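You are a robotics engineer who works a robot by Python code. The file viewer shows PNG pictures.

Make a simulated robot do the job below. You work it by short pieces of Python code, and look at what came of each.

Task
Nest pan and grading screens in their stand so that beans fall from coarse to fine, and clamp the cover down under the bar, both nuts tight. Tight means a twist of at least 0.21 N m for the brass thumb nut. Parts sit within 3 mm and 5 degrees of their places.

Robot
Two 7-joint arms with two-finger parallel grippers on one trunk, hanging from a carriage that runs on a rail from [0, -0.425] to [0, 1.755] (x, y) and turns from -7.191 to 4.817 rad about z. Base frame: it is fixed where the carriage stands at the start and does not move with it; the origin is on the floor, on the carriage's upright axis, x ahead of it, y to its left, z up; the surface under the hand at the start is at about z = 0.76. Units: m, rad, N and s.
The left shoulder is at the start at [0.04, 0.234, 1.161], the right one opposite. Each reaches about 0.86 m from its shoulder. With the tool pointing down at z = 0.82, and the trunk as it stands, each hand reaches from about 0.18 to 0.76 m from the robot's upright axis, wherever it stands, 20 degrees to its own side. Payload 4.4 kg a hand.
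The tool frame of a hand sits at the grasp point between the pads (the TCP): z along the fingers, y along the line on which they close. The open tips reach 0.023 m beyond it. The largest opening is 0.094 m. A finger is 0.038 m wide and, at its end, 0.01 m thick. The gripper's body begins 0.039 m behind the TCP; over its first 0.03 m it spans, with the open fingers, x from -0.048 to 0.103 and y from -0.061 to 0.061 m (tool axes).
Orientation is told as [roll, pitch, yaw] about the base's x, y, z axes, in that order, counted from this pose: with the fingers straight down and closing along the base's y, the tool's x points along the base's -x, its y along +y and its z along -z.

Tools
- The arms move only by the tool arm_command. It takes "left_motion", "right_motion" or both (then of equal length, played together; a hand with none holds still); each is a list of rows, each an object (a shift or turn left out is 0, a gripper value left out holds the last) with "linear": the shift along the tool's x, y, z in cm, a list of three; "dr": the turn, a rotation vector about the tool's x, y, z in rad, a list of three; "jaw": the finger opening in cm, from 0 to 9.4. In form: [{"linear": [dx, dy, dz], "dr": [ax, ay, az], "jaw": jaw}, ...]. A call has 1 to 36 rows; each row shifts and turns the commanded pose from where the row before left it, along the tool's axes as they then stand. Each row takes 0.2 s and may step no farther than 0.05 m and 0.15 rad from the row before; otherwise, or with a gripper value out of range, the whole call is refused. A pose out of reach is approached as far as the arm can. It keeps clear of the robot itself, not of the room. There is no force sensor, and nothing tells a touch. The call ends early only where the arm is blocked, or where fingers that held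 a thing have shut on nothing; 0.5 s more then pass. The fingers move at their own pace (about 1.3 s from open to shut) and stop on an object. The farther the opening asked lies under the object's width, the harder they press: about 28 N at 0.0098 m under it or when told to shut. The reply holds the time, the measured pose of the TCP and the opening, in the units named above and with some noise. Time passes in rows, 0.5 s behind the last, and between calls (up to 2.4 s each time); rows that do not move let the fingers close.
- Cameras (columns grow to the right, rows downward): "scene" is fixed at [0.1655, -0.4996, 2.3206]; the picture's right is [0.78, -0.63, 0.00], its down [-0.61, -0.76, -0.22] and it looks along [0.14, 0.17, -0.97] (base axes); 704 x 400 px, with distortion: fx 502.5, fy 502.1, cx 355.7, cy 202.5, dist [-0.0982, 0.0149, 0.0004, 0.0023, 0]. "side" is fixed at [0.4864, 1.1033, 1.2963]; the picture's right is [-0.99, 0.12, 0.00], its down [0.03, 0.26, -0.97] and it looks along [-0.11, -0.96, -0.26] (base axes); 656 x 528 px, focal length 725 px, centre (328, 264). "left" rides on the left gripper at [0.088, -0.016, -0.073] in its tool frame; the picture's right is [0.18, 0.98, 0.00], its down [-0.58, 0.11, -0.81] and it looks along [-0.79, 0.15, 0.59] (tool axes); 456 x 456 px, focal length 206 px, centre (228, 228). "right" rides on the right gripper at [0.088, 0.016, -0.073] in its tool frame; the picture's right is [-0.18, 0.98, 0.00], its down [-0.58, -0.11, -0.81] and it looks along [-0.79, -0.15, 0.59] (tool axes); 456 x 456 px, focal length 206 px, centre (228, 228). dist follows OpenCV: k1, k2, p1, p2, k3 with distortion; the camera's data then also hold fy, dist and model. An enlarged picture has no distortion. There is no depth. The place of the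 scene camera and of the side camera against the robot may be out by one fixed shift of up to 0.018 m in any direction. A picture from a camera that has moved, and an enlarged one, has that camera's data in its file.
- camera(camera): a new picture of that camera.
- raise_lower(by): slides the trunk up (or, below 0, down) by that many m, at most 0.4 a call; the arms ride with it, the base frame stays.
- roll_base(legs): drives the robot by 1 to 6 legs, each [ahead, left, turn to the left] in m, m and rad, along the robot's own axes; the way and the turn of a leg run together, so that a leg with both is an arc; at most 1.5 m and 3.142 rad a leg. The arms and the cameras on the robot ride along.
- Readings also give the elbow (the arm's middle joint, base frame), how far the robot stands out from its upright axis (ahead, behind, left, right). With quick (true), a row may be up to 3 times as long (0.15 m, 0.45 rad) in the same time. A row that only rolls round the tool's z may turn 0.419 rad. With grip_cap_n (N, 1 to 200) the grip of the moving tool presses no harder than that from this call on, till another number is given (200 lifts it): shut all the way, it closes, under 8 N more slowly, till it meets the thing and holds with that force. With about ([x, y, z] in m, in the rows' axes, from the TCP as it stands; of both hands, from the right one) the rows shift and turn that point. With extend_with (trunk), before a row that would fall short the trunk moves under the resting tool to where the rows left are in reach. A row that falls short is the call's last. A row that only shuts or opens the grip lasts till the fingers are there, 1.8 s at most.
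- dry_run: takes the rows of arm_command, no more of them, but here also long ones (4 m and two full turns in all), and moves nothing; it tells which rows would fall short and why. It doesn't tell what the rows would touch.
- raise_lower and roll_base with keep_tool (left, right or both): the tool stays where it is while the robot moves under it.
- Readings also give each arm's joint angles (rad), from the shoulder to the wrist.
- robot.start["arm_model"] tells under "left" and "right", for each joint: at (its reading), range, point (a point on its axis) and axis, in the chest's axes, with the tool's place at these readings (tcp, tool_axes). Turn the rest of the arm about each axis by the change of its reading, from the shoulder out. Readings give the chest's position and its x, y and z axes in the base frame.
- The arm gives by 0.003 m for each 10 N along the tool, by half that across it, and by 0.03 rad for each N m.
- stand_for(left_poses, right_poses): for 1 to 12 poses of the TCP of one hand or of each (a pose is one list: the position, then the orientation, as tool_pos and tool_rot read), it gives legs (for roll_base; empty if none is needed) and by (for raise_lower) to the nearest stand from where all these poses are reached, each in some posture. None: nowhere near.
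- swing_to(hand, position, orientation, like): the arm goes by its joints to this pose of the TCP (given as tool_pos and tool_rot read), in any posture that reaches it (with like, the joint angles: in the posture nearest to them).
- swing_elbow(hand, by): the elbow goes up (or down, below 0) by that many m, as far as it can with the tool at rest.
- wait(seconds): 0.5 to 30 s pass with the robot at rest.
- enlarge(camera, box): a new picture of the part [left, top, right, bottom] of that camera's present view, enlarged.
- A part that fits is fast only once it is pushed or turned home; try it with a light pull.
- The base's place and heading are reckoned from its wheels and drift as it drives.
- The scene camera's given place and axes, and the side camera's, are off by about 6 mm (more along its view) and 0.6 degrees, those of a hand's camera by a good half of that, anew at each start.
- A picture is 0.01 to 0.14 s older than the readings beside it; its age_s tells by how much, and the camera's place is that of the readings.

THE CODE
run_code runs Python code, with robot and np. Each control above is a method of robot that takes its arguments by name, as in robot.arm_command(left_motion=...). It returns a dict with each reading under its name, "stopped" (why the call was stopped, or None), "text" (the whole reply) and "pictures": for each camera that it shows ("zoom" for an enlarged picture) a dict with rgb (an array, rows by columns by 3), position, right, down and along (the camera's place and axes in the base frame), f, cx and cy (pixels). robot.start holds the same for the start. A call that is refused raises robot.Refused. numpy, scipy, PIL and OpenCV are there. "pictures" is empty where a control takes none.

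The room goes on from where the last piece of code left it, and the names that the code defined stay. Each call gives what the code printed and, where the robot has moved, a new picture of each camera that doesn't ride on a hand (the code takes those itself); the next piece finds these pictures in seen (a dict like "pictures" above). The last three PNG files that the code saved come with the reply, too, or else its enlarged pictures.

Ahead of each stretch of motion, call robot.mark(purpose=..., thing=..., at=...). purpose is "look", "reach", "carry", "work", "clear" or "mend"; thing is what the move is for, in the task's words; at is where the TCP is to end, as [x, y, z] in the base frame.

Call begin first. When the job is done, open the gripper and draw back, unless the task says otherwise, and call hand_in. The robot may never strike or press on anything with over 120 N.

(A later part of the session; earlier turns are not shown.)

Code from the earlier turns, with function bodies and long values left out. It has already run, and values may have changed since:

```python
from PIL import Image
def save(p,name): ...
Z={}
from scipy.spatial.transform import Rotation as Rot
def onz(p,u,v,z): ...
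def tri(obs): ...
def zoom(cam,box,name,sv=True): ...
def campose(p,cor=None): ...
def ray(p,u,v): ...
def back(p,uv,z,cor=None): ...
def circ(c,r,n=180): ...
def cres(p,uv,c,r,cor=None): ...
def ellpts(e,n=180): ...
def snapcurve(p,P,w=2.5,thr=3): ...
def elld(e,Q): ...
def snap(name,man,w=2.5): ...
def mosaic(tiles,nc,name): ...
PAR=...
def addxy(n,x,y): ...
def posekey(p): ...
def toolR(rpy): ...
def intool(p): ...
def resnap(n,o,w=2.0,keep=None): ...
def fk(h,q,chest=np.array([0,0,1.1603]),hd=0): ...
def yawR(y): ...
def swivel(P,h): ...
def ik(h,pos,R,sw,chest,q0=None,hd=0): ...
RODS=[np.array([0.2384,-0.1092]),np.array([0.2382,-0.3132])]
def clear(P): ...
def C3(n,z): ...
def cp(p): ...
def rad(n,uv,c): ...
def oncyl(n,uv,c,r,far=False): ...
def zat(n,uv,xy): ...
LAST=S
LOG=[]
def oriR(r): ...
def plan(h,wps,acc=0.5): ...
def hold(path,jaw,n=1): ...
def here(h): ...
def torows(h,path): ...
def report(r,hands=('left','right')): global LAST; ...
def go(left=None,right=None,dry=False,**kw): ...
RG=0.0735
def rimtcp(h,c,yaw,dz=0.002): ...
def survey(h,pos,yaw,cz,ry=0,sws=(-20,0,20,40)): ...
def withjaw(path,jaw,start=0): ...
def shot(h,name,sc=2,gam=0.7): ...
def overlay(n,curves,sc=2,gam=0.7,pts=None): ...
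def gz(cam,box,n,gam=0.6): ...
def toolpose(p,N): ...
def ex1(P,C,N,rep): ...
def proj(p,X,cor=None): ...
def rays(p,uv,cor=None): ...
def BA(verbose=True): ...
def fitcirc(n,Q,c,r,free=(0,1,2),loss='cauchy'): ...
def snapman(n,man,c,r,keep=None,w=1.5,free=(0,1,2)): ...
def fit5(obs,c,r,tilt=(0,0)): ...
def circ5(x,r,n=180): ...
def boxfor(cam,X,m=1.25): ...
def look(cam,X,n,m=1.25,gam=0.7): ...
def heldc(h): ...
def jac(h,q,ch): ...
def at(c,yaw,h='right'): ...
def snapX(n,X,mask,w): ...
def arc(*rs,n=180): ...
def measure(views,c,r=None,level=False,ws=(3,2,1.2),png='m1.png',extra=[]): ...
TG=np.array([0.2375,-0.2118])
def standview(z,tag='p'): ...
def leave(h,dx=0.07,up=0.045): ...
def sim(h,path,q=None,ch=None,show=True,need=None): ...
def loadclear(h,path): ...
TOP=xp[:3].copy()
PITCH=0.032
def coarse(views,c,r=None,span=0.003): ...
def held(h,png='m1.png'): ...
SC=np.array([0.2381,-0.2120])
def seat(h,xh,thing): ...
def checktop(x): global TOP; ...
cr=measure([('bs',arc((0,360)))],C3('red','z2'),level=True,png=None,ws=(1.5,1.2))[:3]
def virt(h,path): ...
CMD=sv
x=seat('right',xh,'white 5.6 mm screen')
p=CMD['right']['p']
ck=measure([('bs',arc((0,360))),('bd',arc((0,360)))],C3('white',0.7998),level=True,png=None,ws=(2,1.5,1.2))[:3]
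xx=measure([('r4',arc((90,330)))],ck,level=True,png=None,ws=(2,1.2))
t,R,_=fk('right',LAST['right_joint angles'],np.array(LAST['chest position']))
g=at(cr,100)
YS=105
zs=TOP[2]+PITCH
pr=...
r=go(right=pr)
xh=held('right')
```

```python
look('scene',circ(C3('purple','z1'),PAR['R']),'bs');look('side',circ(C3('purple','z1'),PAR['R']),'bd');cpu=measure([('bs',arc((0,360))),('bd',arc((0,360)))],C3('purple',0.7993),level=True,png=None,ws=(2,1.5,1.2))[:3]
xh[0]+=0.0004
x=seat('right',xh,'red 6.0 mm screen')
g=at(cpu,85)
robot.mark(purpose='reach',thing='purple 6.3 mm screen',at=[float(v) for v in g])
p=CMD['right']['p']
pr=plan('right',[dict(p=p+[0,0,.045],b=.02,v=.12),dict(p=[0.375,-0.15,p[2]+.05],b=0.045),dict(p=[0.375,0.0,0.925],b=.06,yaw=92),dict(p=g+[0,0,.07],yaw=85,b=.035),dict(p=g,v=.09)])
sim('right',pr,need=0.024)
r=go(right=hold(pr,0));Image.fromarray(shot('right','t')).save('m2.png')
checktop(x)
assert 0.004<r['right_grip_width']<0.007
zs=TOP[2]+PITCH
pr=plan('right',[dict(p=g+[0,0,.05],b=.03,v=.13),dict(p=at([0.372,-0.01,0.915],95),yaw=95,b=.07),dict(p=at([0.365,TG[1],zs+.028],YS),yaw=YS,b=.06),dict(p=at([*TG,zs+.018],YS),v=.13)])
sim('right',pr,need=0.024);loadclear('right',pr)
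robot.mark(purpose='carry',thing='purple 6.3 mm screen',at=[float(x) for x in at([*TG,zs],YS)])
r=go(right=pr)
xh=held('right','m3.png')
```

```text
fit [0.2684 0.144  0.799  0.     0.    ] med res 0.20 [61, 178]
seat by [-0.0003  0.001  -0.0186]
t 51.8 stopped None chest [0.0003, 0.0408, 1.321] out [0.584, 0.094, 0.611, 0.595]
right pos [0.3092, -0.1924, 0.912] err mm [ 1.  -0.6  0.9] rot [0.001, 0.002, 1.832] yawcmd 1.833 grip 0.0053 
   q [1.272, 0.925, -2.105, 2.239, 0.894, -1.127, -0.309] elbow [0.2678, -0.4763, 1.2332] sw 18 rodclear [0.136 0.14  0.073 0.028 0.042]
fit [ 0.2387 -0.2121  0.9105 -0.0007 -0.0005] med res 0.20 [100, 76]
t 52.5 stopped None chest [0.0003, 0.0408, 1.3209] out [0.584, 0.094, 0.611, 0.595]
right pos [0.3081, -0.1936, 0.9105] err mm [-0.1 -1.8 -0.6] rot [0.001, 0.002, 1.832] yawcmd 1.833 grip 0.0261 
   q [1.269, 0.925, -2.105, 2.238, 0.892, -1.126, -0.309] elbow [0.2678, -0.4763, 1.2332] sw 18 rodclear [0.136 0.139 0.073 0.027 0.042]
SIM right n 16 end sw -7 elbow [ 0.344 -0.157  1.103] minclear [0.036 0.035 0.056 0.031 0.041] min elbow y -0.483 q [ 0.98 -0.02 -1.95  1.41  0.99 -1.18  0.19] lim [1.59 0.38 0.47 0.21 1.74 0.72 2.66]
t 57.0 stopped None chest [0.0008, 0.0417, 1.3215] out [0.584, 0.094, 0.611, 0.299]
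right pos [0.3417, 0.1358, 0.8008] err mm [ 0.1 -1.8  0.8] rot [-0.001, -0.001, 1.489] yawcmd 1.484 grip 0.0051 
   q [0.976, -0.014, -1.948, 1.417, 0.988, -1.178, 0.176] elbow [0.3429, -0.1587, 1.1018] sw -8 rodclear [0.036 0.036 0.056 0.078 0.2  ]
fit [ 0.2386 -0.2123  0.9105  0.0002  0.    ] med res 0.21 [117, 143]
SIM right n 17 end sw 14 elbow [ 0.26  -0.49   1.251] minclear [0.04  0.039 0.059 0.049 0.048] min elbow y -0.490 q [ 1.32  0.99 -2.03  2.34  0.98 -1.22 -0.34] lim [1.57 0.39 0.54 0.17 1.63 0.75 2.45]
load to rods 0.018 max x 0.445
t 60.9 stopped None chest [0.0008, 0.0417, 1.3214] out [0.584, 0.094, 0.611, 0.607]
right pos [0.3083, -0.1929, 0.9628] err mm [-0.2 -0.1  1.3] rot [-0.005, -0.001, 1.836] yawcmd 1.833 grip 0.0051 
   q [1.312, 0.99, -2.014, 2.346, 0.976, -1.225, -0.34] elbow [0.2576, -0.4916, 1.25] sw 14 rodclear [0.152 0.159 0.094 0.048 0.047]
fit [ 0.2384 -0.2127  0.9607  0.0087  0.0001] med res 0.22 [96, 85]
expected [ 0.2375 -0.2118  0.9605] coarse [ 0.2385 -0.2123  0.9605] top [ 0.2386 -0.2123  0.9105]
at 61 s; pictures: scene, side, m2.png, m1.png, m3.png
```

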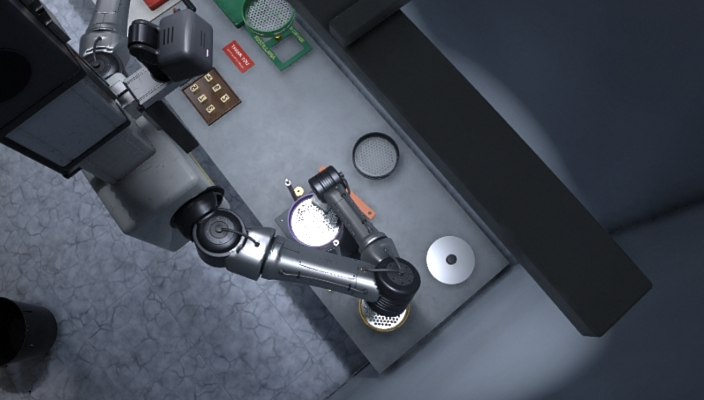

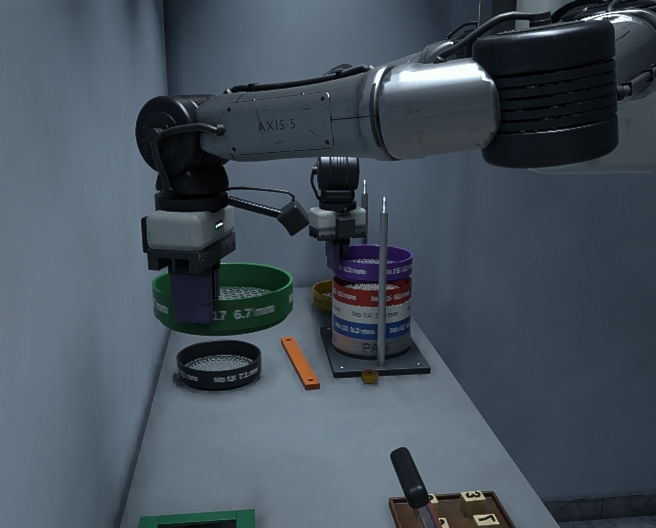

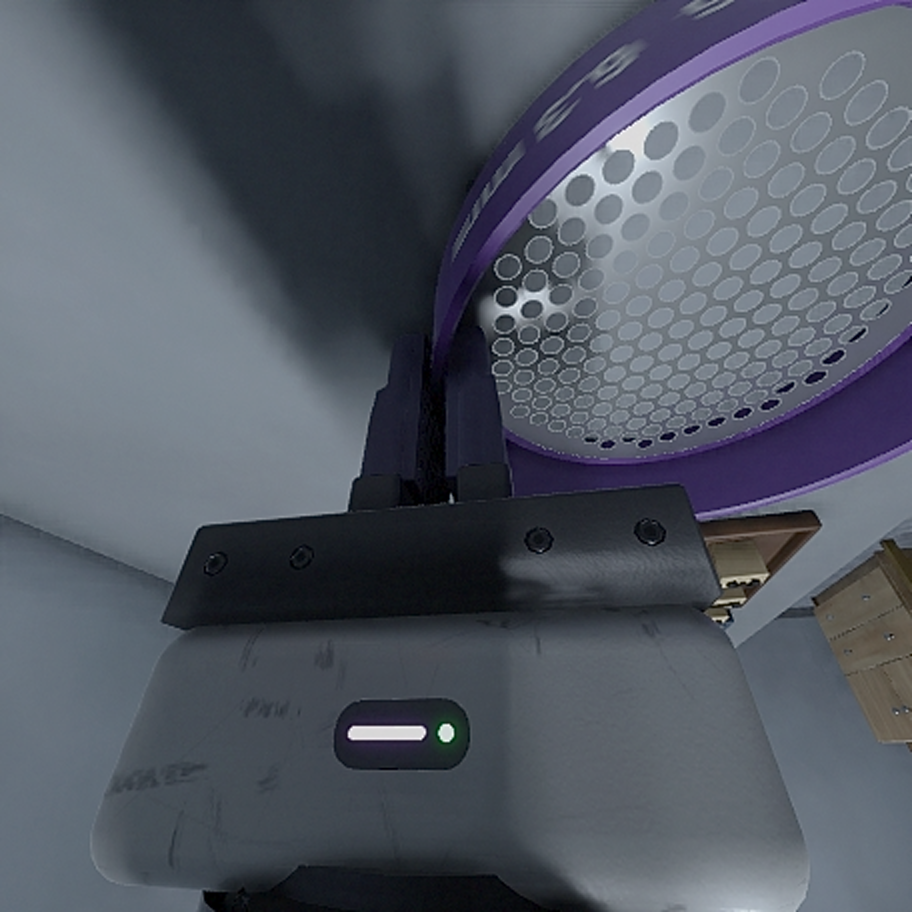

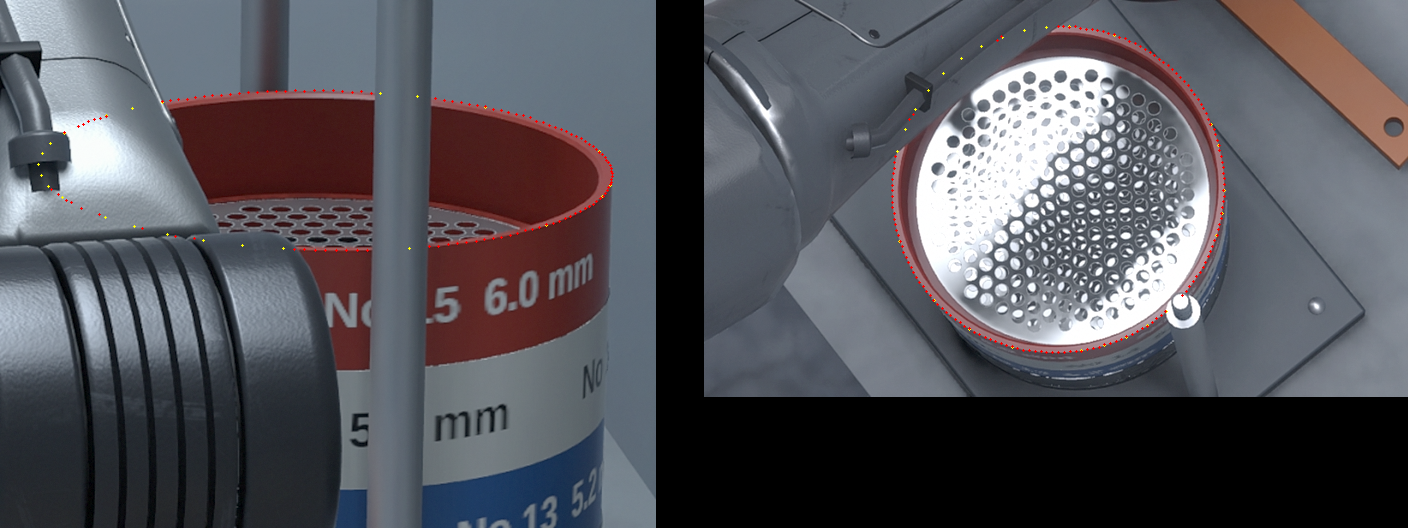

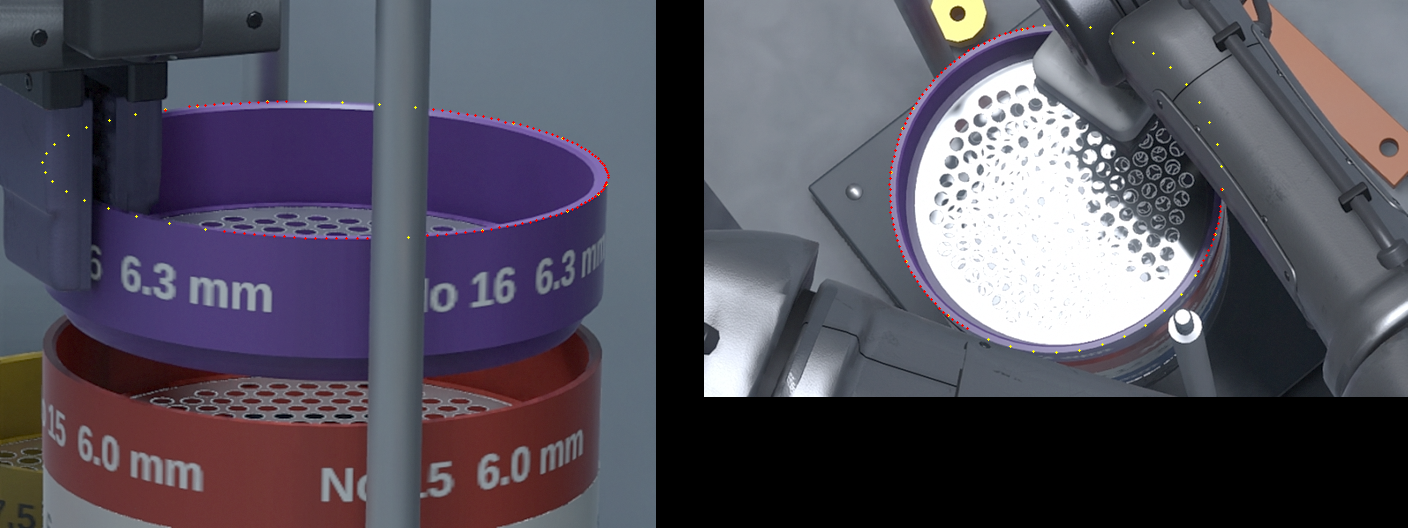

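```python
look('scene',circ(C3('red','z1'),PAR['R']),'bs');cy=measure([('bs',arc((160,300)))],np.r_[cr[:2],0.7998],level=True,png=None,ws=(2.5,1.5,1.2))[:3]
xh[0]+=0.0004
x=seat('right',xh,'purple 6.3 mm screen');TOP=x[:3].copy()
g=at(cy,100);p=CMD['right']['p'];zs=TOP[2]+PITCH;YL=-95
pr=plan('right',[dict(p=p+[0,0,.042],b=.02,v=.12),dict(p=[0.385,-0.225,p[2]+.045],b=0.045),dict(p=[0.38,-0.41,0.91],b=0.06,yaw=100),dict(p=g+[0,0,.06],b=0.028),dict(p=g,v=.09)])
pl=plan('left',[dict(p=at([0.40,0.0,1.04],-70,'left'),yaw=-70,b=.1,v=.21),dict(p=at([0.365,TG[1],zs+.03],YL,'left'),yaw=YL,b=.06,v=.21),dict(p=at([*TG,zs+.021],YL,'left'),v=.13)])
sim('right',pr,need=0.024);q=sim('left',pl,need=0.024);loadclear('left',pl)
robot.mark(purpose='carry',thing='green 6.7 mm screen (left hand); the right hand reaches for the yellow screen',at=[float(x) for x in at([*TG,zs],YL,'left')])
r=go(right=pr,left=pl)
xh=held('left');Image.fromarray(shot('right','t')).save('m2.png')
```

```text
fit [ 0.2478 -0.5185  0.7998  0.      0.    ] med res 0.08 [71]
seat by [-0.0005  0.0006 -0.019 ]
t 61.8 stopped None chest [-0.0004, 0.0408, 1.3198] out [0.584, 0.094, 0.611, 0.603]
right pos [0.3076, -0.1929, 0.9428] err mm [-0.4 -0.7  0.3] rot [0.0, -0.001, 1.835] yawcmd 1.833 grip 0.0051 
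   q [1.295, 0.967, -2.046, 2.307, 0.948, -1.19, -0.333] elbow [0.2594, -0.4878, 1.2421] sw 15 rodclear [0.145 0.151 0.085 0.038 0.043]
fit [ 0.2381 -0.2128  0.9425  0.0007 -0.0004] med res 0.19 [99, 83]
t 62.6 stopped None chest [-0.0004, 0.0408, 1.3198] out [0.584, 0.094, 0.611, 0.603]
right pos [0.3075, -0.1929, 0.9428] err mm [-0.5 -0.7  0.3] rot [0.0, -0.001, 1.835] yawcmd 1.833 grip 0.0262 
   q [1.295, 0.969, -2.046, 2.307, 0.946, -1.19, -0.333] elbow [0.264, -0.4879, 1.2399] sw 15 rodclear [0.145 0.152 0.085 0.038 0.043]
SIM right n 16 end sw 48 elbow [ 0.157 -0.542  1.244] minclear [0.148 0.155 0.09  0.044 0.045] min elbow y -0.557 q [ 1.12  1.26 -2.17  1.52  1.4  -0.55 -1.34] lim [1.53 1.18 0.39 0.15 1.47 0.77 1.66]
SIM left n 25 end sw -8 elbow [0.353 0.103 1.204] minclear [0.211 0.186 0.13  0.076 0.072] min elbow y 0.103 q [ 1.23 -0.39 -1.76  1.35  1.28 -1.46  0.14] lim [1.58 0.01 0.81 0.67 1.4  0.53 2.65]
load to rods 0.018 max x 0.579
t 68.0 stopped None chest [0.0001, 0.039, 1.3212] out [0.428, 0.094, 0.309, 0.664]
left pos [0.3093, -0.2167, 0.9937] err mm [-1.4  1.5 -2.8] rot [-0.001, -0.007, -1.663] yawcmd -1.658 grip 0.005 
   q [1.227, -0.389, -1.759, 1.367, 1.267, -1.454, 0.141] elbow [0.3522, 0.1048, 1.2012] sw -9 rodclear [0.211 0.186 0.129 0.073 0.071]
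right pos [0.3212, -0.5067, 0.8006] err mm [ 1.  -0.9 -0.2] rot [0.0, 0.0, 1.749] yawcmd 1.745 grip 0.0262 
   q [1.079, 1.269, -2.11, 1.52, 1.389, -0.562, -1.354] elbow [0.1529, -0.548, 1.2415] sw 46 rodclear [0.189 0.21  0.193 0.164 0.145]
fit [ 0.2358 -0.2104  0.9918  0.0082  0.0045] med res 0.27 [80, 101]
expected [ 0.2375 -0.2118  0.9955] coarse [ 0.236  -0.2098  0.9925] top [ 0.2381 -0.2128  0.9425]
at 68 s; pictures: scene, side, m0.png, m1.png, m2.png
```

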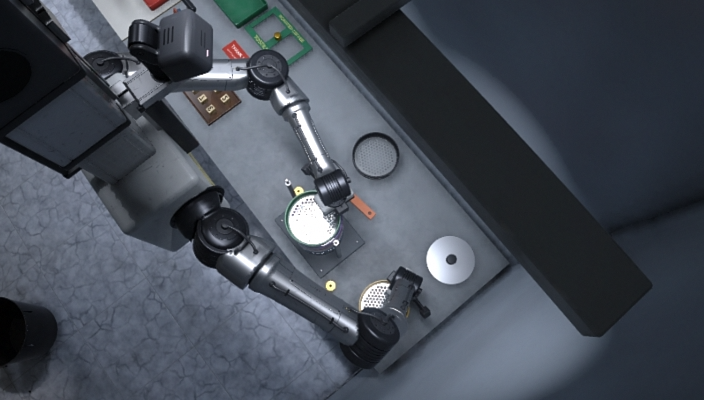

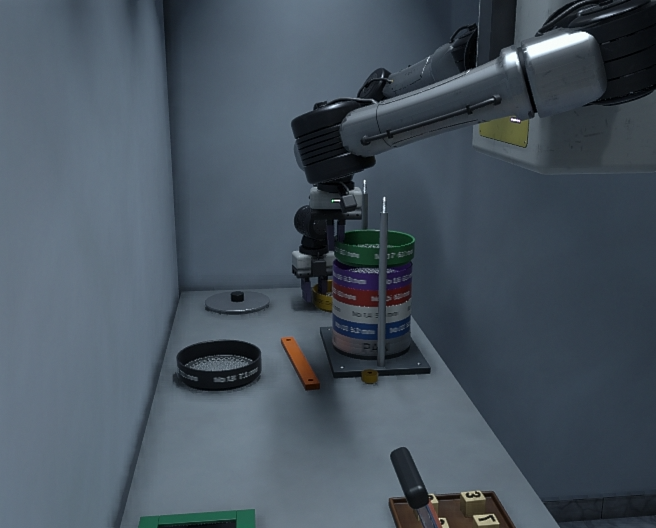

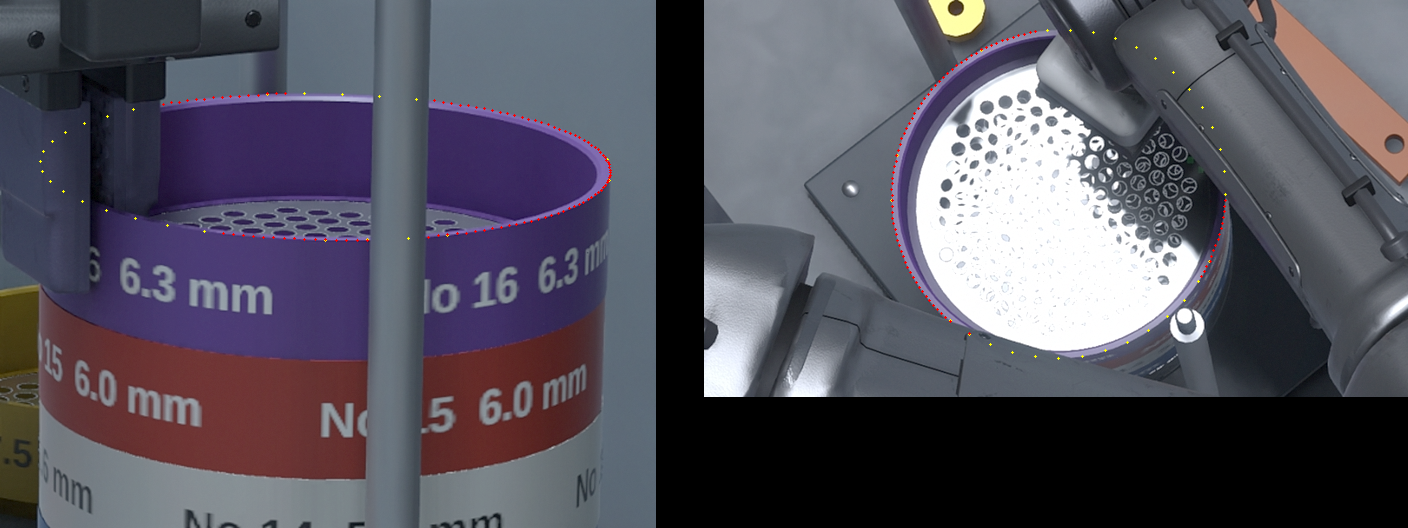

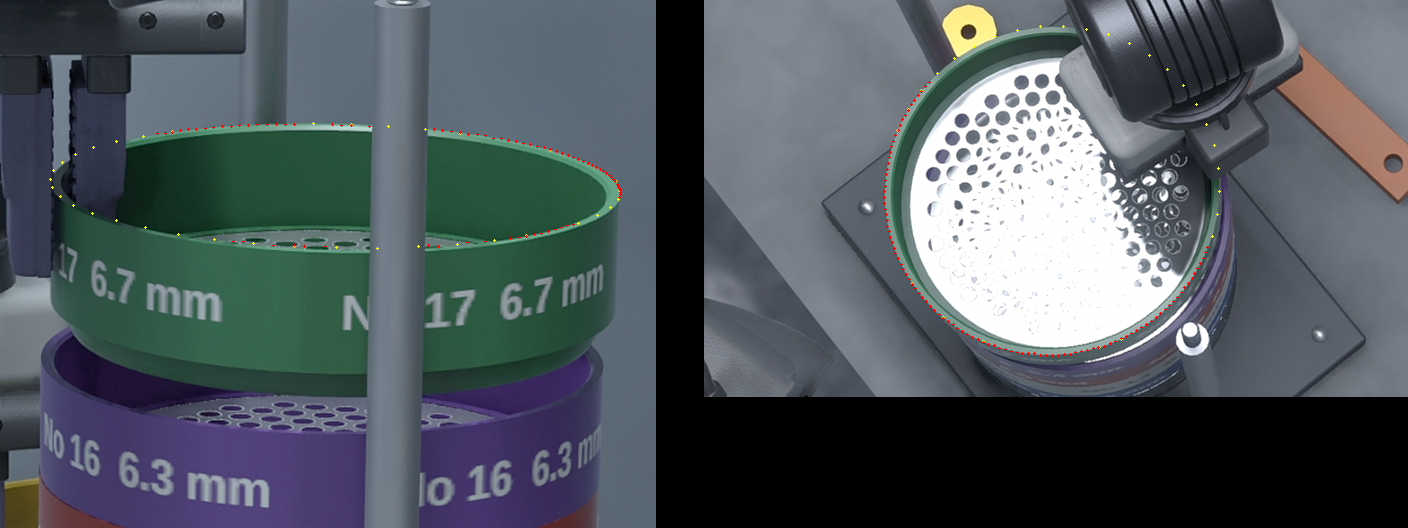

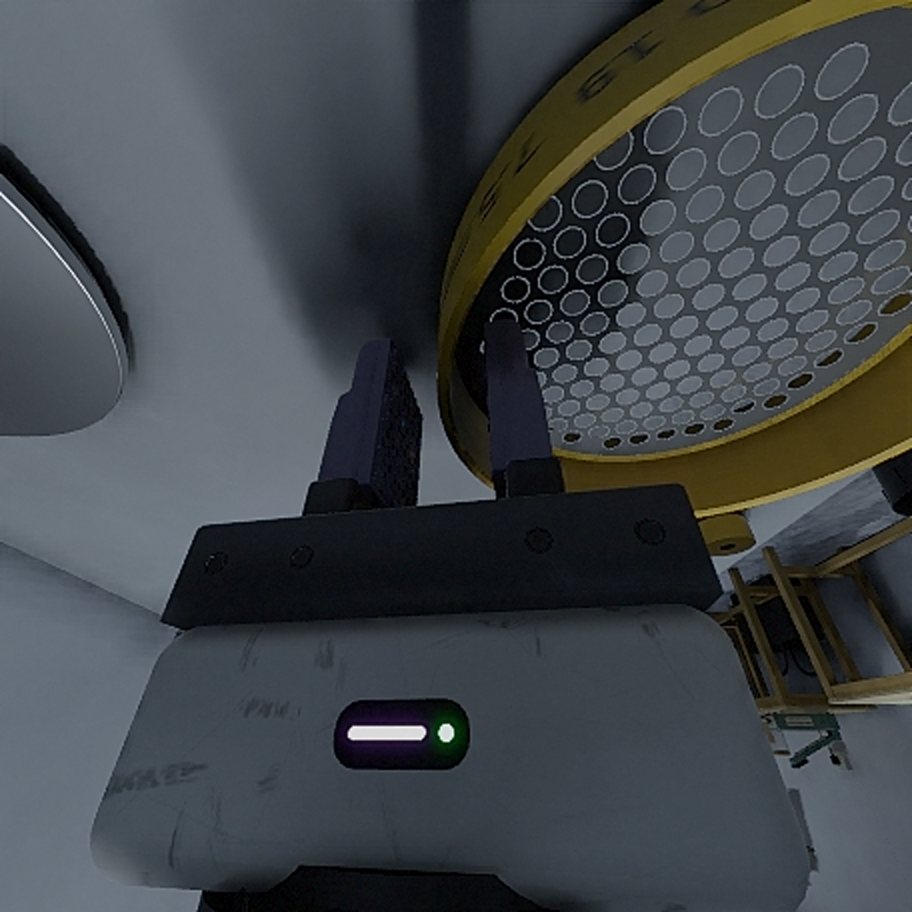

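```python
V=[('pside',arc((20,300))),('pscene',arc((100,300)))]
xh=measure(V,[0.2358,-0.2103,0.9911],ws=(2,1.5,1.2),png=None)
tg=(SC+TOP[:2])/2;d=np.r_[tg-xh[:2],zs+0.0095-xh[2]];print(d)
go(left=plan('left',[dict(d=d,v=.04)]))
c=xh[:3]+d;standview(c[2]);xh=measure(V,coarse(V,c),ws=(2,1.5,1.2))
```

```text
fit [ 0.2358 -0.2104  0.9912  0.005  -0.0044] med res 0.16 [120, 101]
[ 0.0023 -0.0021 -0.0073]
t 68.7 stopped None chest [0.0001, 0.039, 1.3212] out [0.426, 0.094, 0.309, 0.664]
left pos [0.3115, -0.2185, 0.9869] err mm [-1.6  1.8 -2.3] rot [-0.001, -0.007, -1.663] yawcmd -1.658 grip 0.005 
   q [1.215, -0.394, -1.768, 1.339, 1.262, -1.443, 0.122] elbow [0.3531, 0.1037, 1.1997] sw -9 rodclear [0.207 0.182 0.126 0.071 0.067]
fit [ 0.2388 -0.2122  0.984   0.0037 -0.0031] med res 0.20 [121, 100]
at 69 s; pictures: scene, side, m1.png
```

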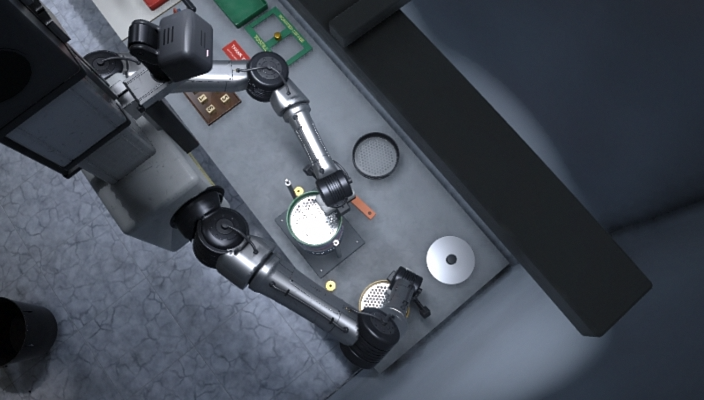

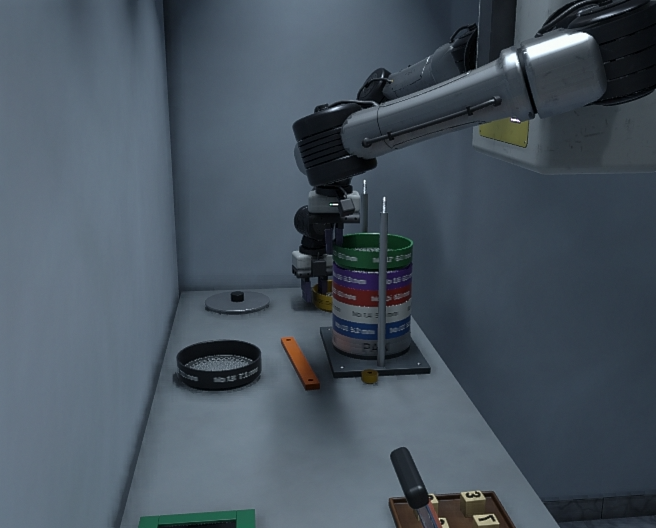

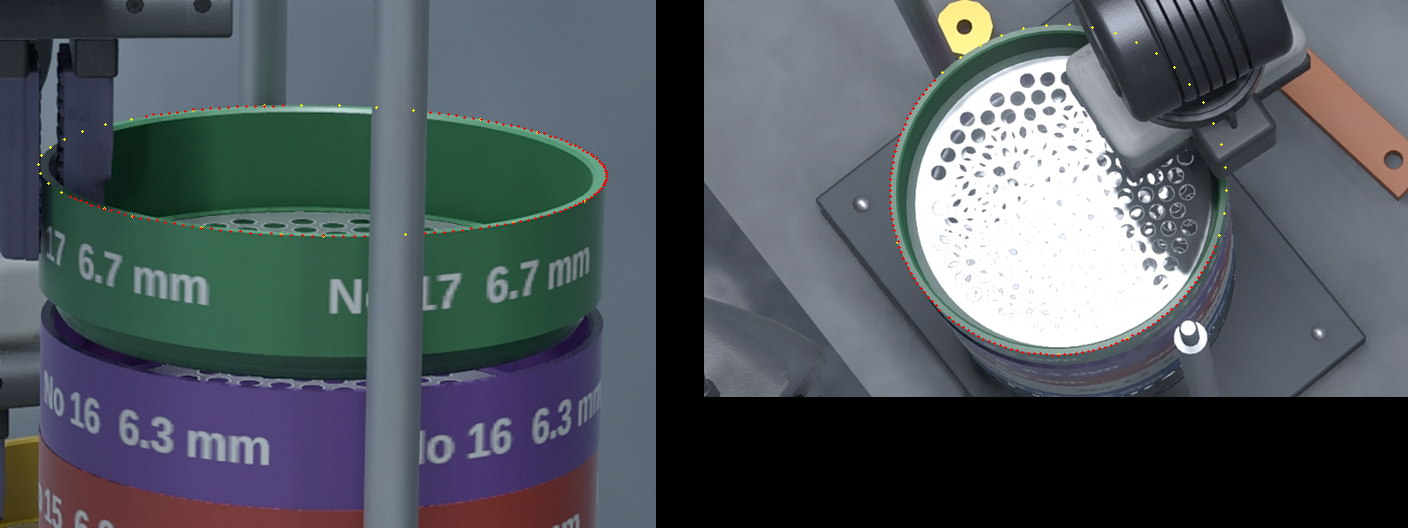

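```python
CMD['left']['p']+=np.array([-0.0013,0.0015,-0.0025])
x=seat('left',xh,'green 6.7 mm screen')
YK=20;g=at(ck,YK,'left');p=CMD['left']['p']
pl=plan('left',[dict(p=p+[0,0,.042],b=.02,v=.12),dict(p=[0.385,-0.185,p[2]+.045],b=0.045),dict(p=g+[0,0,.08],yaw=YK,b=0.045),dict(p=g,v=.09)])
sim('left',pl,need=0.024)
robot.mark(purpose='reach',thing='black 7.1 mm screen',at=[float(v) for v in g])
r=go(left=hold(pl,0));Image.fromarray(shot('left','t')).save('m2.png')
checktop(x)
assert 0.004<r['left_grip_width']<0.007
zs=TOP[2]+PITCH
pl=plan('left',[dict(p=g+[0,0,.06],b=.04,v=.14),dict(p=at([0.40,TG[1],zs+.025],YL,'left'),yaw=YL,b=.04,v=.21),dict(p=at([*TG,zs+.018],YL,'left'),v=.14)])
sim('left',pl,need=0.024);loadclear('left',pl)
def stackclear(h,path):
    C=np.array([p+oriR(r)@np.array([0,RG*(1 if h=='right' else -1),0.001]) for p,r,j in path]);C=np.concatenate([np.linspace(a,b,5) for a,b in zip(C[:-1],C[1:])])
    d=np.maximum(np.linalg.norm(C[:,:2]-TOP[:2],axis=1)-0.153,C[:,2]-0.039-TOP[2]).min();print('load to stack %.3f'%d);assert d>0.008
stackclear('left',pl)
robot.mark(purpose='carry',thing='black 7.1 mm screen',at=[float(x) for x in at([*TG,zs],YL,'left')])
r=go(left=pl)
c=heldc('left');standview(c[2]);xh=measure(V,coarse(V,c,span=0.004),ws=(2,1.5,1.2),png='m3.png');print(c)
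```

```text
seat by [-0.0007 -0.0002 -0.0103]
t 69.4 stopped None chest [0.0002, 0.039, 1.3212] out [0.424, 0.094, 0.309, 0.664]
left pos [0.3112, -0.2194, 0.9763] err mm [ 0.1 -0.5 -0. ] rot [-0.005, -0.002, -1.662] yawcmd -1.658 grip 0.005 
   q [1.199, -0.398, -1.78, 1.319, 1.255, -1.429, 0.113] elbow [0.3496, 0.0994, 1.1937] sw -9 rodclear [0.202 0.177 0.121 0.066 0.063]
fit [ 0.2384 -0.2132  0.9744  0.0004 -0.0018] med res 0.21 [102, 101]
t 70.2 stopped None chest [0.0002, 0.039, 1.3212] out [0.423, 0.094, 0.31, 0.664]
left pos [0.3111, -0.2195, 0.9764] err mm [ 0.  -0.6  0.1] rot [0.003, 0.005, -1.662] yawcmd -1.658 grip 0.0261 
   q [1.199, -0.403, -1.784, 1.316, 1.253, -1.435, 0.117] elbow [0.3485, 0.0987, 1.1927] sw -9 rodclear [0.201 0.176 0.119 0.065 0.061]
SIM left n 25 end sw -18 elbow [0.329 0.17  1.105] minclear [0.207 0.182 0.125 0.07  0.067] min elbow y 0.102 q [ 0.93 -0.2  -1.61  0.7   1.07 -1.17  1.37] lim [1.68 0.01 0.8  0.67 1.55 0.52 1.52]
t 76.3 stopped None chest [0.0002, 0.039, 1.3217] out [0.56, 0.094, 0.302, 0.664]
left pos [0.5064, -0.0662, 0.8013] err mm [-0.5 -0.6  0.4] rot [0.004, -0.004, 0.351] yawcmd 0.349 grip 0.0053 
   q [0.932, -0.209, -1.614, 0.684, 1.07, -1.168, 1.363] elbow [0.3281, 0.1664, 1.1069] sw -18 rodclear [0.232 0.207 0.21  0.2   0.205]
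fit [ 0.2384 -0.2131  0.9743  0.0006  0.0005] med res 0.20 [76, 180]
SIM left n 26 end sw -10 elbow [0.358 0.104 1.213] minclear [0.216 0.191 0.141 0.093 0.089] min elbow y 0.090 q [ 1.25 -0.38 -1.7   1.4   1.28 -1.52  0.15] lim [ 1.66 -0.02  0.87  0.72  1.52  0.49  1.56]
load to rods 0.018 max x 0.608
load to stack 0.010
DRY 26 left hand would fall short: row 19 (row 19: joint 2 at its end (1 is at the shoulder); short by 0.012 m and 0.105 rad; another posture of the arm reaches the last pose; with extend_with the robot looks for a place from which the rows are in reach)
Traceback (most recent call last):
  File "code41", line 19, in <module>
    r=go(left=pl)
  File "code16", line 54, in go
    if dry or d['text']!='every row is in reach': print('DRY',n,d['text']);assert dry;return
                                                                                  ^^^
AssertionError
at 76 s; pictures: scene, side, m0.png, m2.png, m1.png
```

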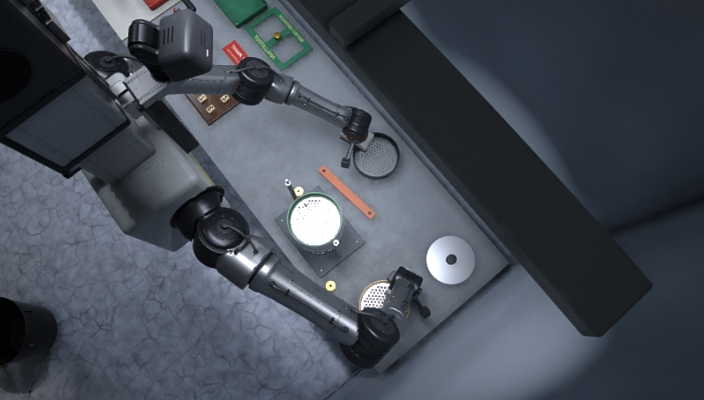

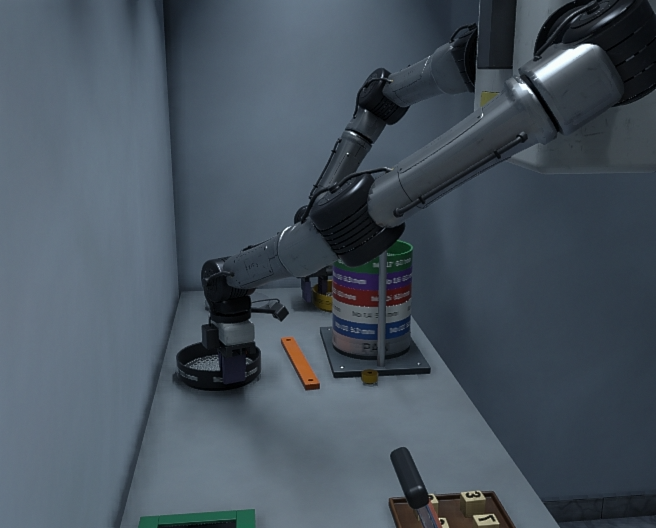

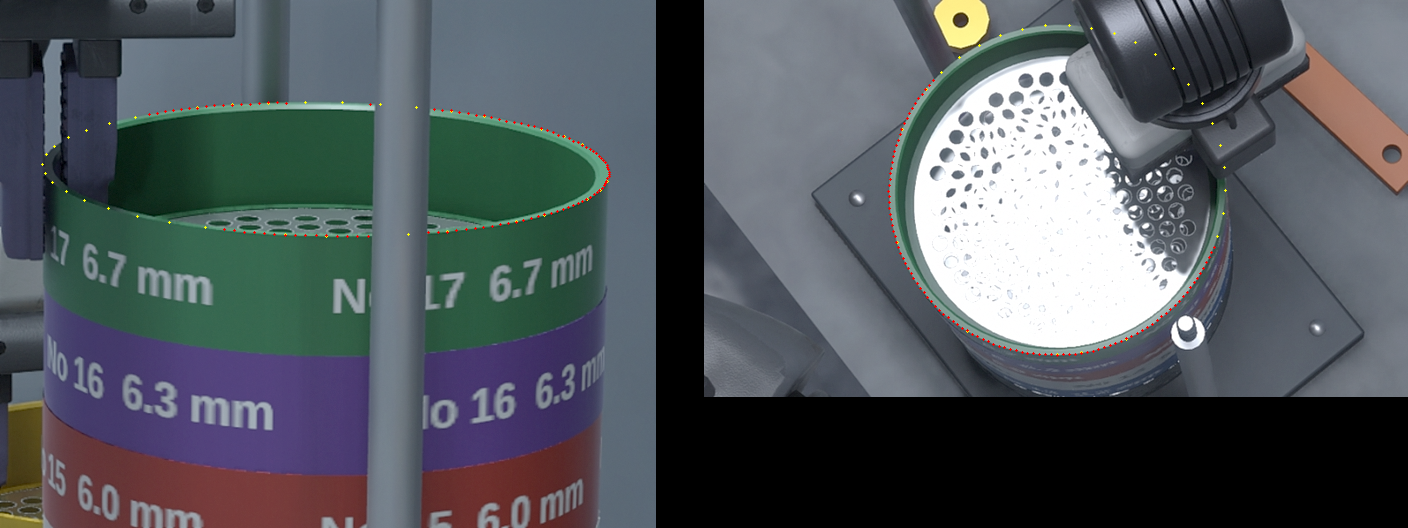

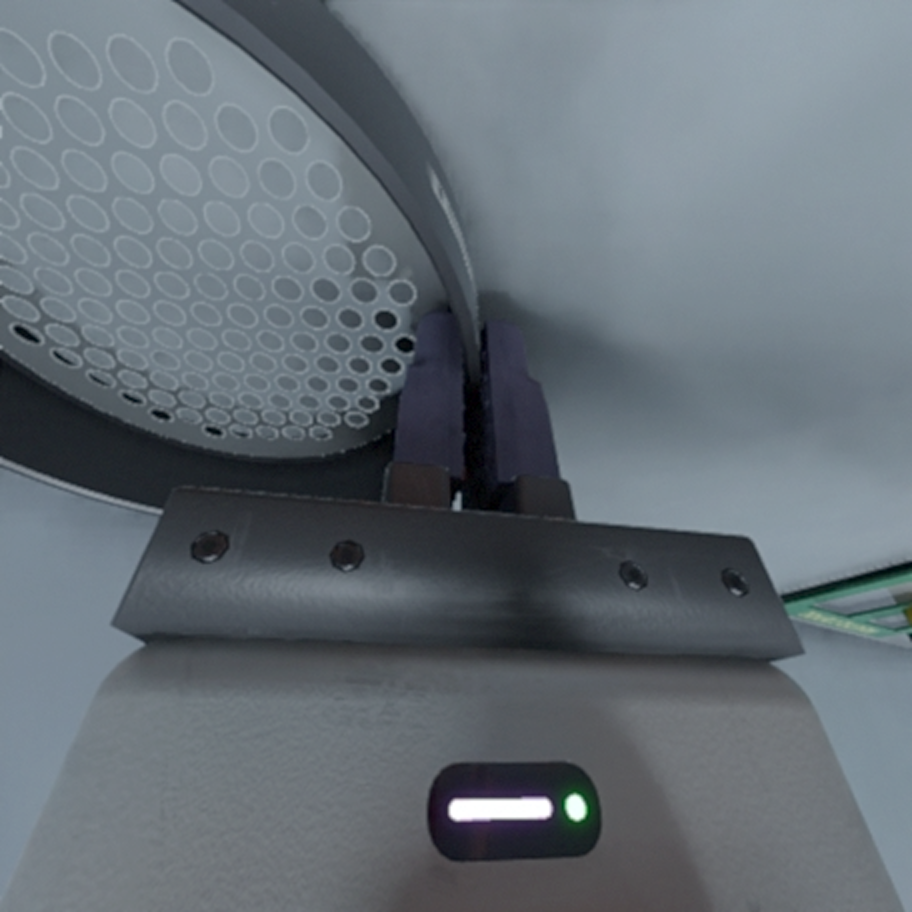

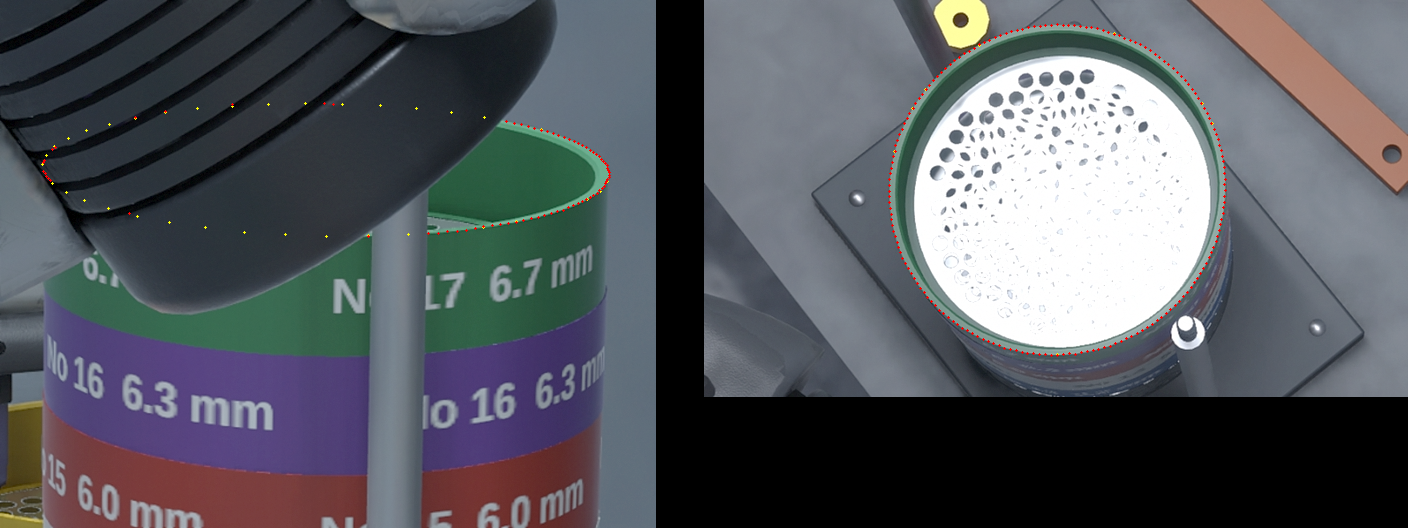

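```python
YL=-90
pl=plan('left',[dict(p=g+[0,0,.06],b=.04,v=.14),dict(p=at([0.395,-0.198,zs+.026],-72,'left'),yaw=-72,b=.04,v=.21),dict(p=at([*TG,zs+.018],YL,'left'),yaw=YL,v=.16)])
sim('left',pl,need=0.024);loadclear('left',pl);stackclear('left',pl)
robot.mark(purpose='carry',thing='black 7.1 mm screen',at=[float(x) for x in at([*TG,zs],YL,'left')])
r=go(left=pl)
c=heldc('left');standview(c[2]);xh=measure(V,coarse(V,c,span=0.004),ws=(2,1.5,1.2),png='m3.png');print(c)
```

```text
SIM left n 23 end sw -10 elbow [0.361 0.11  1.214] minclear [0.225 0.2   0.146 0.093 0.093] min elbow y 0.110 q [ 1.26 -0.37 -1.7   1.42  1.28 -1.52  0.25] lim [1.67 0.04 0.87 0.72 1.54 0.49 1.56]
load to rods 0.018 max x 0.608
load to stack 0.008
t 81.3 stopped None chest [0.0001, 0.0389, 1.3214] out [0.434, 0.094, 0.309, 0.664]
left pos [0.3106, -0.2129, 1.026] err mm [-0.4 -1.1  0.7] rot [0.001, 0.006, -1.574] yawcmd -1.571 grip 0.0053 
   q [1.264, -0.377, -1.7, 1.414, 1.292, -1.52, 0.244] elbow [0.3603, 0.1062, 1.2151] sw -9 rodclear [0.222 0.197 0.144 0.094 0.091]
fit [ 0.2374 -0.2131  1.0234  0.0031  0.0088] med res 0.20 [70, 101]
[ 0.2375 -0.2118  1.0243]
at 81 s; pictures: scene, side, m3.png
```

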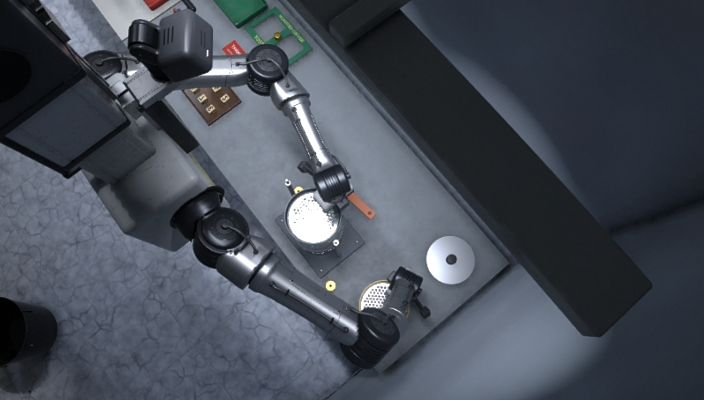

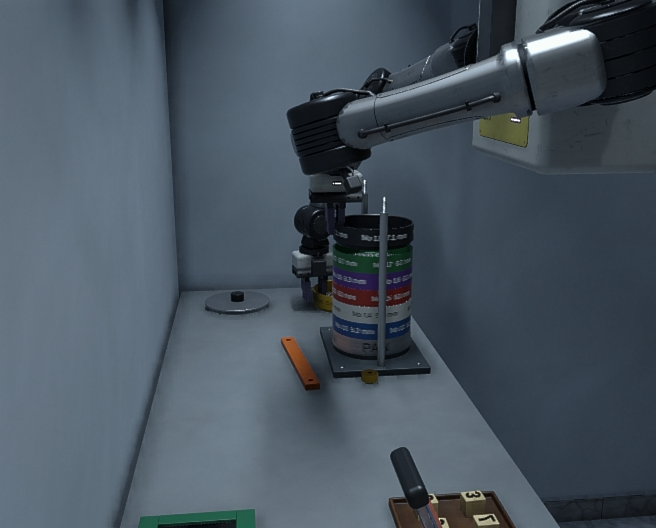

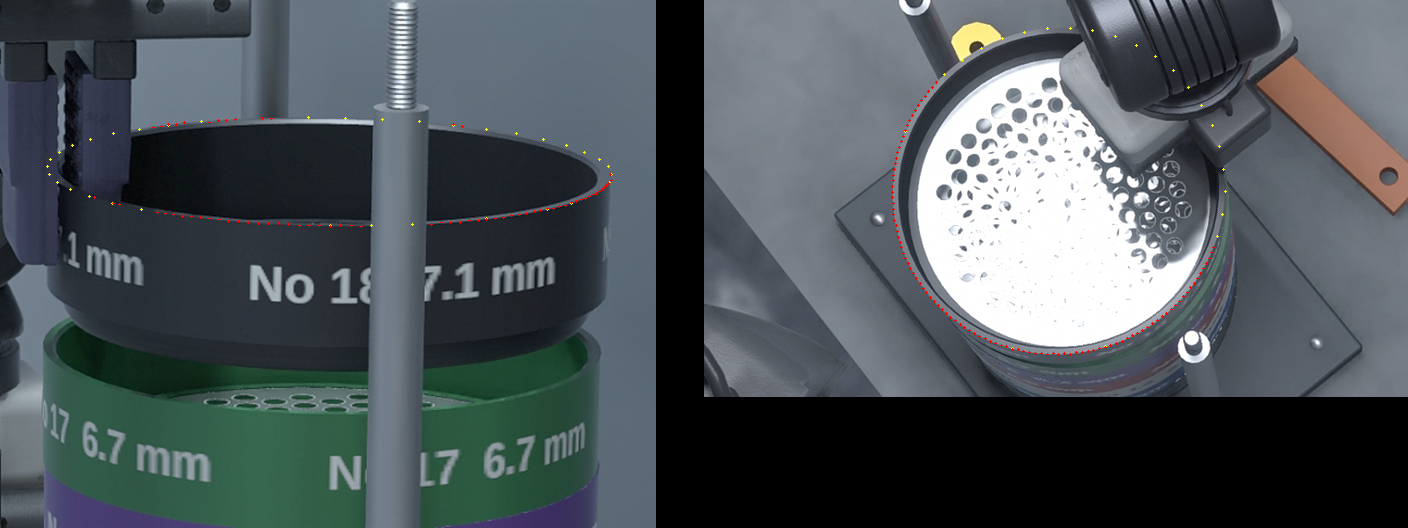

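```python
xh[0]+=0.0003;xh[1]-=0.0004
x=seat('left',xh,'black 7.1 mm screen');TOP=x[:3].copy()
ZT=0.7615
YN=-83;LEAN=np.radians(16);ax=np.array([-np.sin(np.radians(YN+180)),np.cos(np.radians(YN+180))]);TILT=ax*LEAN
RN=oriR(np.r_[TILT,np.radians(YN)]);print(RN)
n1=C3('nut_near',ZT+0.002+0.0215*np.sin(LEAN));gn=n1-RN@np.array([-0.003,0,0.023]);print(gn)
p=CMD['left']['p']
pl=plan('left',[dict(p=p+[0,0,.042],b=.02,v=.12),dict(p=[0.375,-0.17,p[2]+.045],b=0.04),dict(p=[0.365,-0.03,0.99],b=0.06,yaw=YN),dict(p=gn-RN[:,2]*0.11+[0.01,0.015,0],tilt=TILT,b=0.04),dict(p=gn-RN[:,2]*0.045,v=.12)])
pl=withjaw(pl,4.2,7)
zs=TOP[2]+PITCH;g=CMD['right']['p'].copy();YS=100
robot.mark(purpose='reach',thing='yellow 7.5 mm screen',at=[float(v) for v in g])
r=go(right=hold([here('right')],0)[1:]);assert 0.004<r['right_grip_width']<0.007
pr=plan('right',[dict(p=g+[0,0,.05],b=.03,v=.12),dict(p=at([0.39,-0.44,0.93],100),b=.07),dict(p=at([0.39,-0.33,zs+.02],100),b=.04),dict(p=at([0.37,-0.212,zs+.025],YS),yaw=YS,b=.06),dict(p=at([0.2373,-0.212,zs+.017],YS),v=.13)])
sim('right',pr,need=0.024);loadclear('right',pr);stackclear('right',pr);sim('left',pl)
n=max(len(pl),len(pr));print('hands apart',min(np.linalg.norm(pl[min(i,len(pl)-1)][0]-pr[min(i,len(pr)-1)][0]) for i in range(n)))
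def boxpts(lo,hi,n=7): return np.array(np.meshgrid(*[np.linspace(a,b,n) for a,b in zip(lo,hi)])).reshape(3,-1).T
def handpts(h,jaw):
    s=1 if h=='right' else -1;j=jaw/200
    return np.r_[boxpts([-.026,-.061,-.1],[.026,.061,-.039],11),boxpts([-.048,-.018,-.085],[-.026,.018,-.039]),boxpts([.075,s*.018-.018,-.105],[.12,s*.018+.018,-.055]),boxpts([-.019,j,-.039],[.019,j+.015,.023]),boxpts([-.019,-j-.015,-.039],[.019,-j,.023]),circ([0,0,-.11],.038,24),circ([0,0,-.14],.055,24),circ([0,0,-.18],.058,24)]
def handclear(h,path,ztop):
    out=[]
    for p,r,j in path:
        X=handpts(h,j)@oriR(r).T+p
        a=min((np.hypot(np.linalg.norm(X[:,:2]-c,axis=1),np.maximum(X[:,2]-1.087,0))-0.007).min() for c in RODS)
        b=np.maximum(np.linalg.norm(X[:,:2]-SC,axis=1)-.0764,X[:,2]-ztop).min();out.append((a,b))
    print('hand to rods/stack mm',(1000*np.array(out).T).round().astype(int).tolist())
RODS=[C3('rod1',0)[:2],C3('rod2',0)[:2]]
handclear('left',pl+[(gn,pl[-1][1],4.2)],TOP[2]);go(left=pl,right=pr,dry=True)
```

```text
seat by [ 0.0006  0.001  -0.0179]
t 82.1 stopped None chest [0.0001, 0.039, 1.3215] out [0.432, 0.094, 0.309, 0.664]
left pos [0.3112, -0.2118, 1.0081] err mm [-0.4 -1.   0.7] rot [-0.003, 0.002, -1.572] yawcmd -1.571 grip 0.0053 
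   q [1.236, -0.372, -1.723, 1.396, 1.271, -1.492, 0.232] elbow [0.3557, 0.1127, 1.2038] sw -10 rodclear [0.218 0.193 0.138 0.083 0.083]
fit [ 0.2383 -0.2119  1.0065 -0.0009  0.0047] med res 0.18 [55, 101]
t 82.9 stopped None chest [0.0002, 0.039, 1.3214] out [0.432, 0.094, 0.309, 0.664]
left pos [0.3097, -0.2117, 1.007] err mm [-1.9 -0.9 -0.4] rot [0.002, 0.001, -1.575] yawcmd -1.571 grip 0.0261 
   q [1.234, -0.374, -1.726, 1.396, 1.265, -1.492, 0.232] elbow [0.3585, 0.1102, 1.205] sw -10 rodclear [0.217 0.192 0.137 0.081 0.081]
[[-0.1171  0.9925  0.0336]
 [ 0.9541  0.1219 -0.2736]
 [-0.2756 -0.     -0.9613]]
[ 0.2651 -0.0607  0.7907]
t 83.9 stopped None chest [0.0001, 0.039, 1.3214] out [0.432, 0.094, 0.309, 0.664]
right pos [0.321, -0.5067, 0.8006] err mm [ 0.8 -0.9 -0.2] rot [-0.001, -0.002, 1.747] yawcmd 1.745 grip 0.0054 
   q [1.079, 1.269, -2.11, 1.518, 1.389, -0.562, -1.353] elbow [0.1529, -0.548, 1.2415] sw 46 rodclear [0.189 0.21  0.194 0.165 0.145]
SIM right n 18 end sw 10 elbow [ 0.246 -0.509  1.301] minclear [0.185 0.205 0.155 0.117 0.108] min elbow y -0.556 q [ 1.52  1.07 -1.93  2.49  1.23 -1.35 -0.28] lim [1.38 1.21 0.46 0.03 1.41 0.66 1.67]
load to rods 0.018 max x 0.466
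load to stack 0.010
SIM left n 15 end sw -17 elbow [0.325 0.303 1.078] minclear [0.223 0.198 0.143 0.06  0.04 ] min elbow y 0.111 q [ 0.89  0.16 -1.92  1.8   0.67 -1.11  0.45] lim [1.65 0.04 0.65 0.52 1.54 0.46 2.54]
hands apart 0.27274176461184335
hand to rods/stack mm [[31, 33, 51, 65, 67, 65, 64, 65, 62, 57, 57, 47, 36, 25, 21, 11], [-13, 10, 21, 21, 38, 54, 50, 74, 85, 83, 82, 76, 66, 55, 50, 38]]
DRY 18 every row is in reach
at 84 s; pictures: scene, side, m0.png
```

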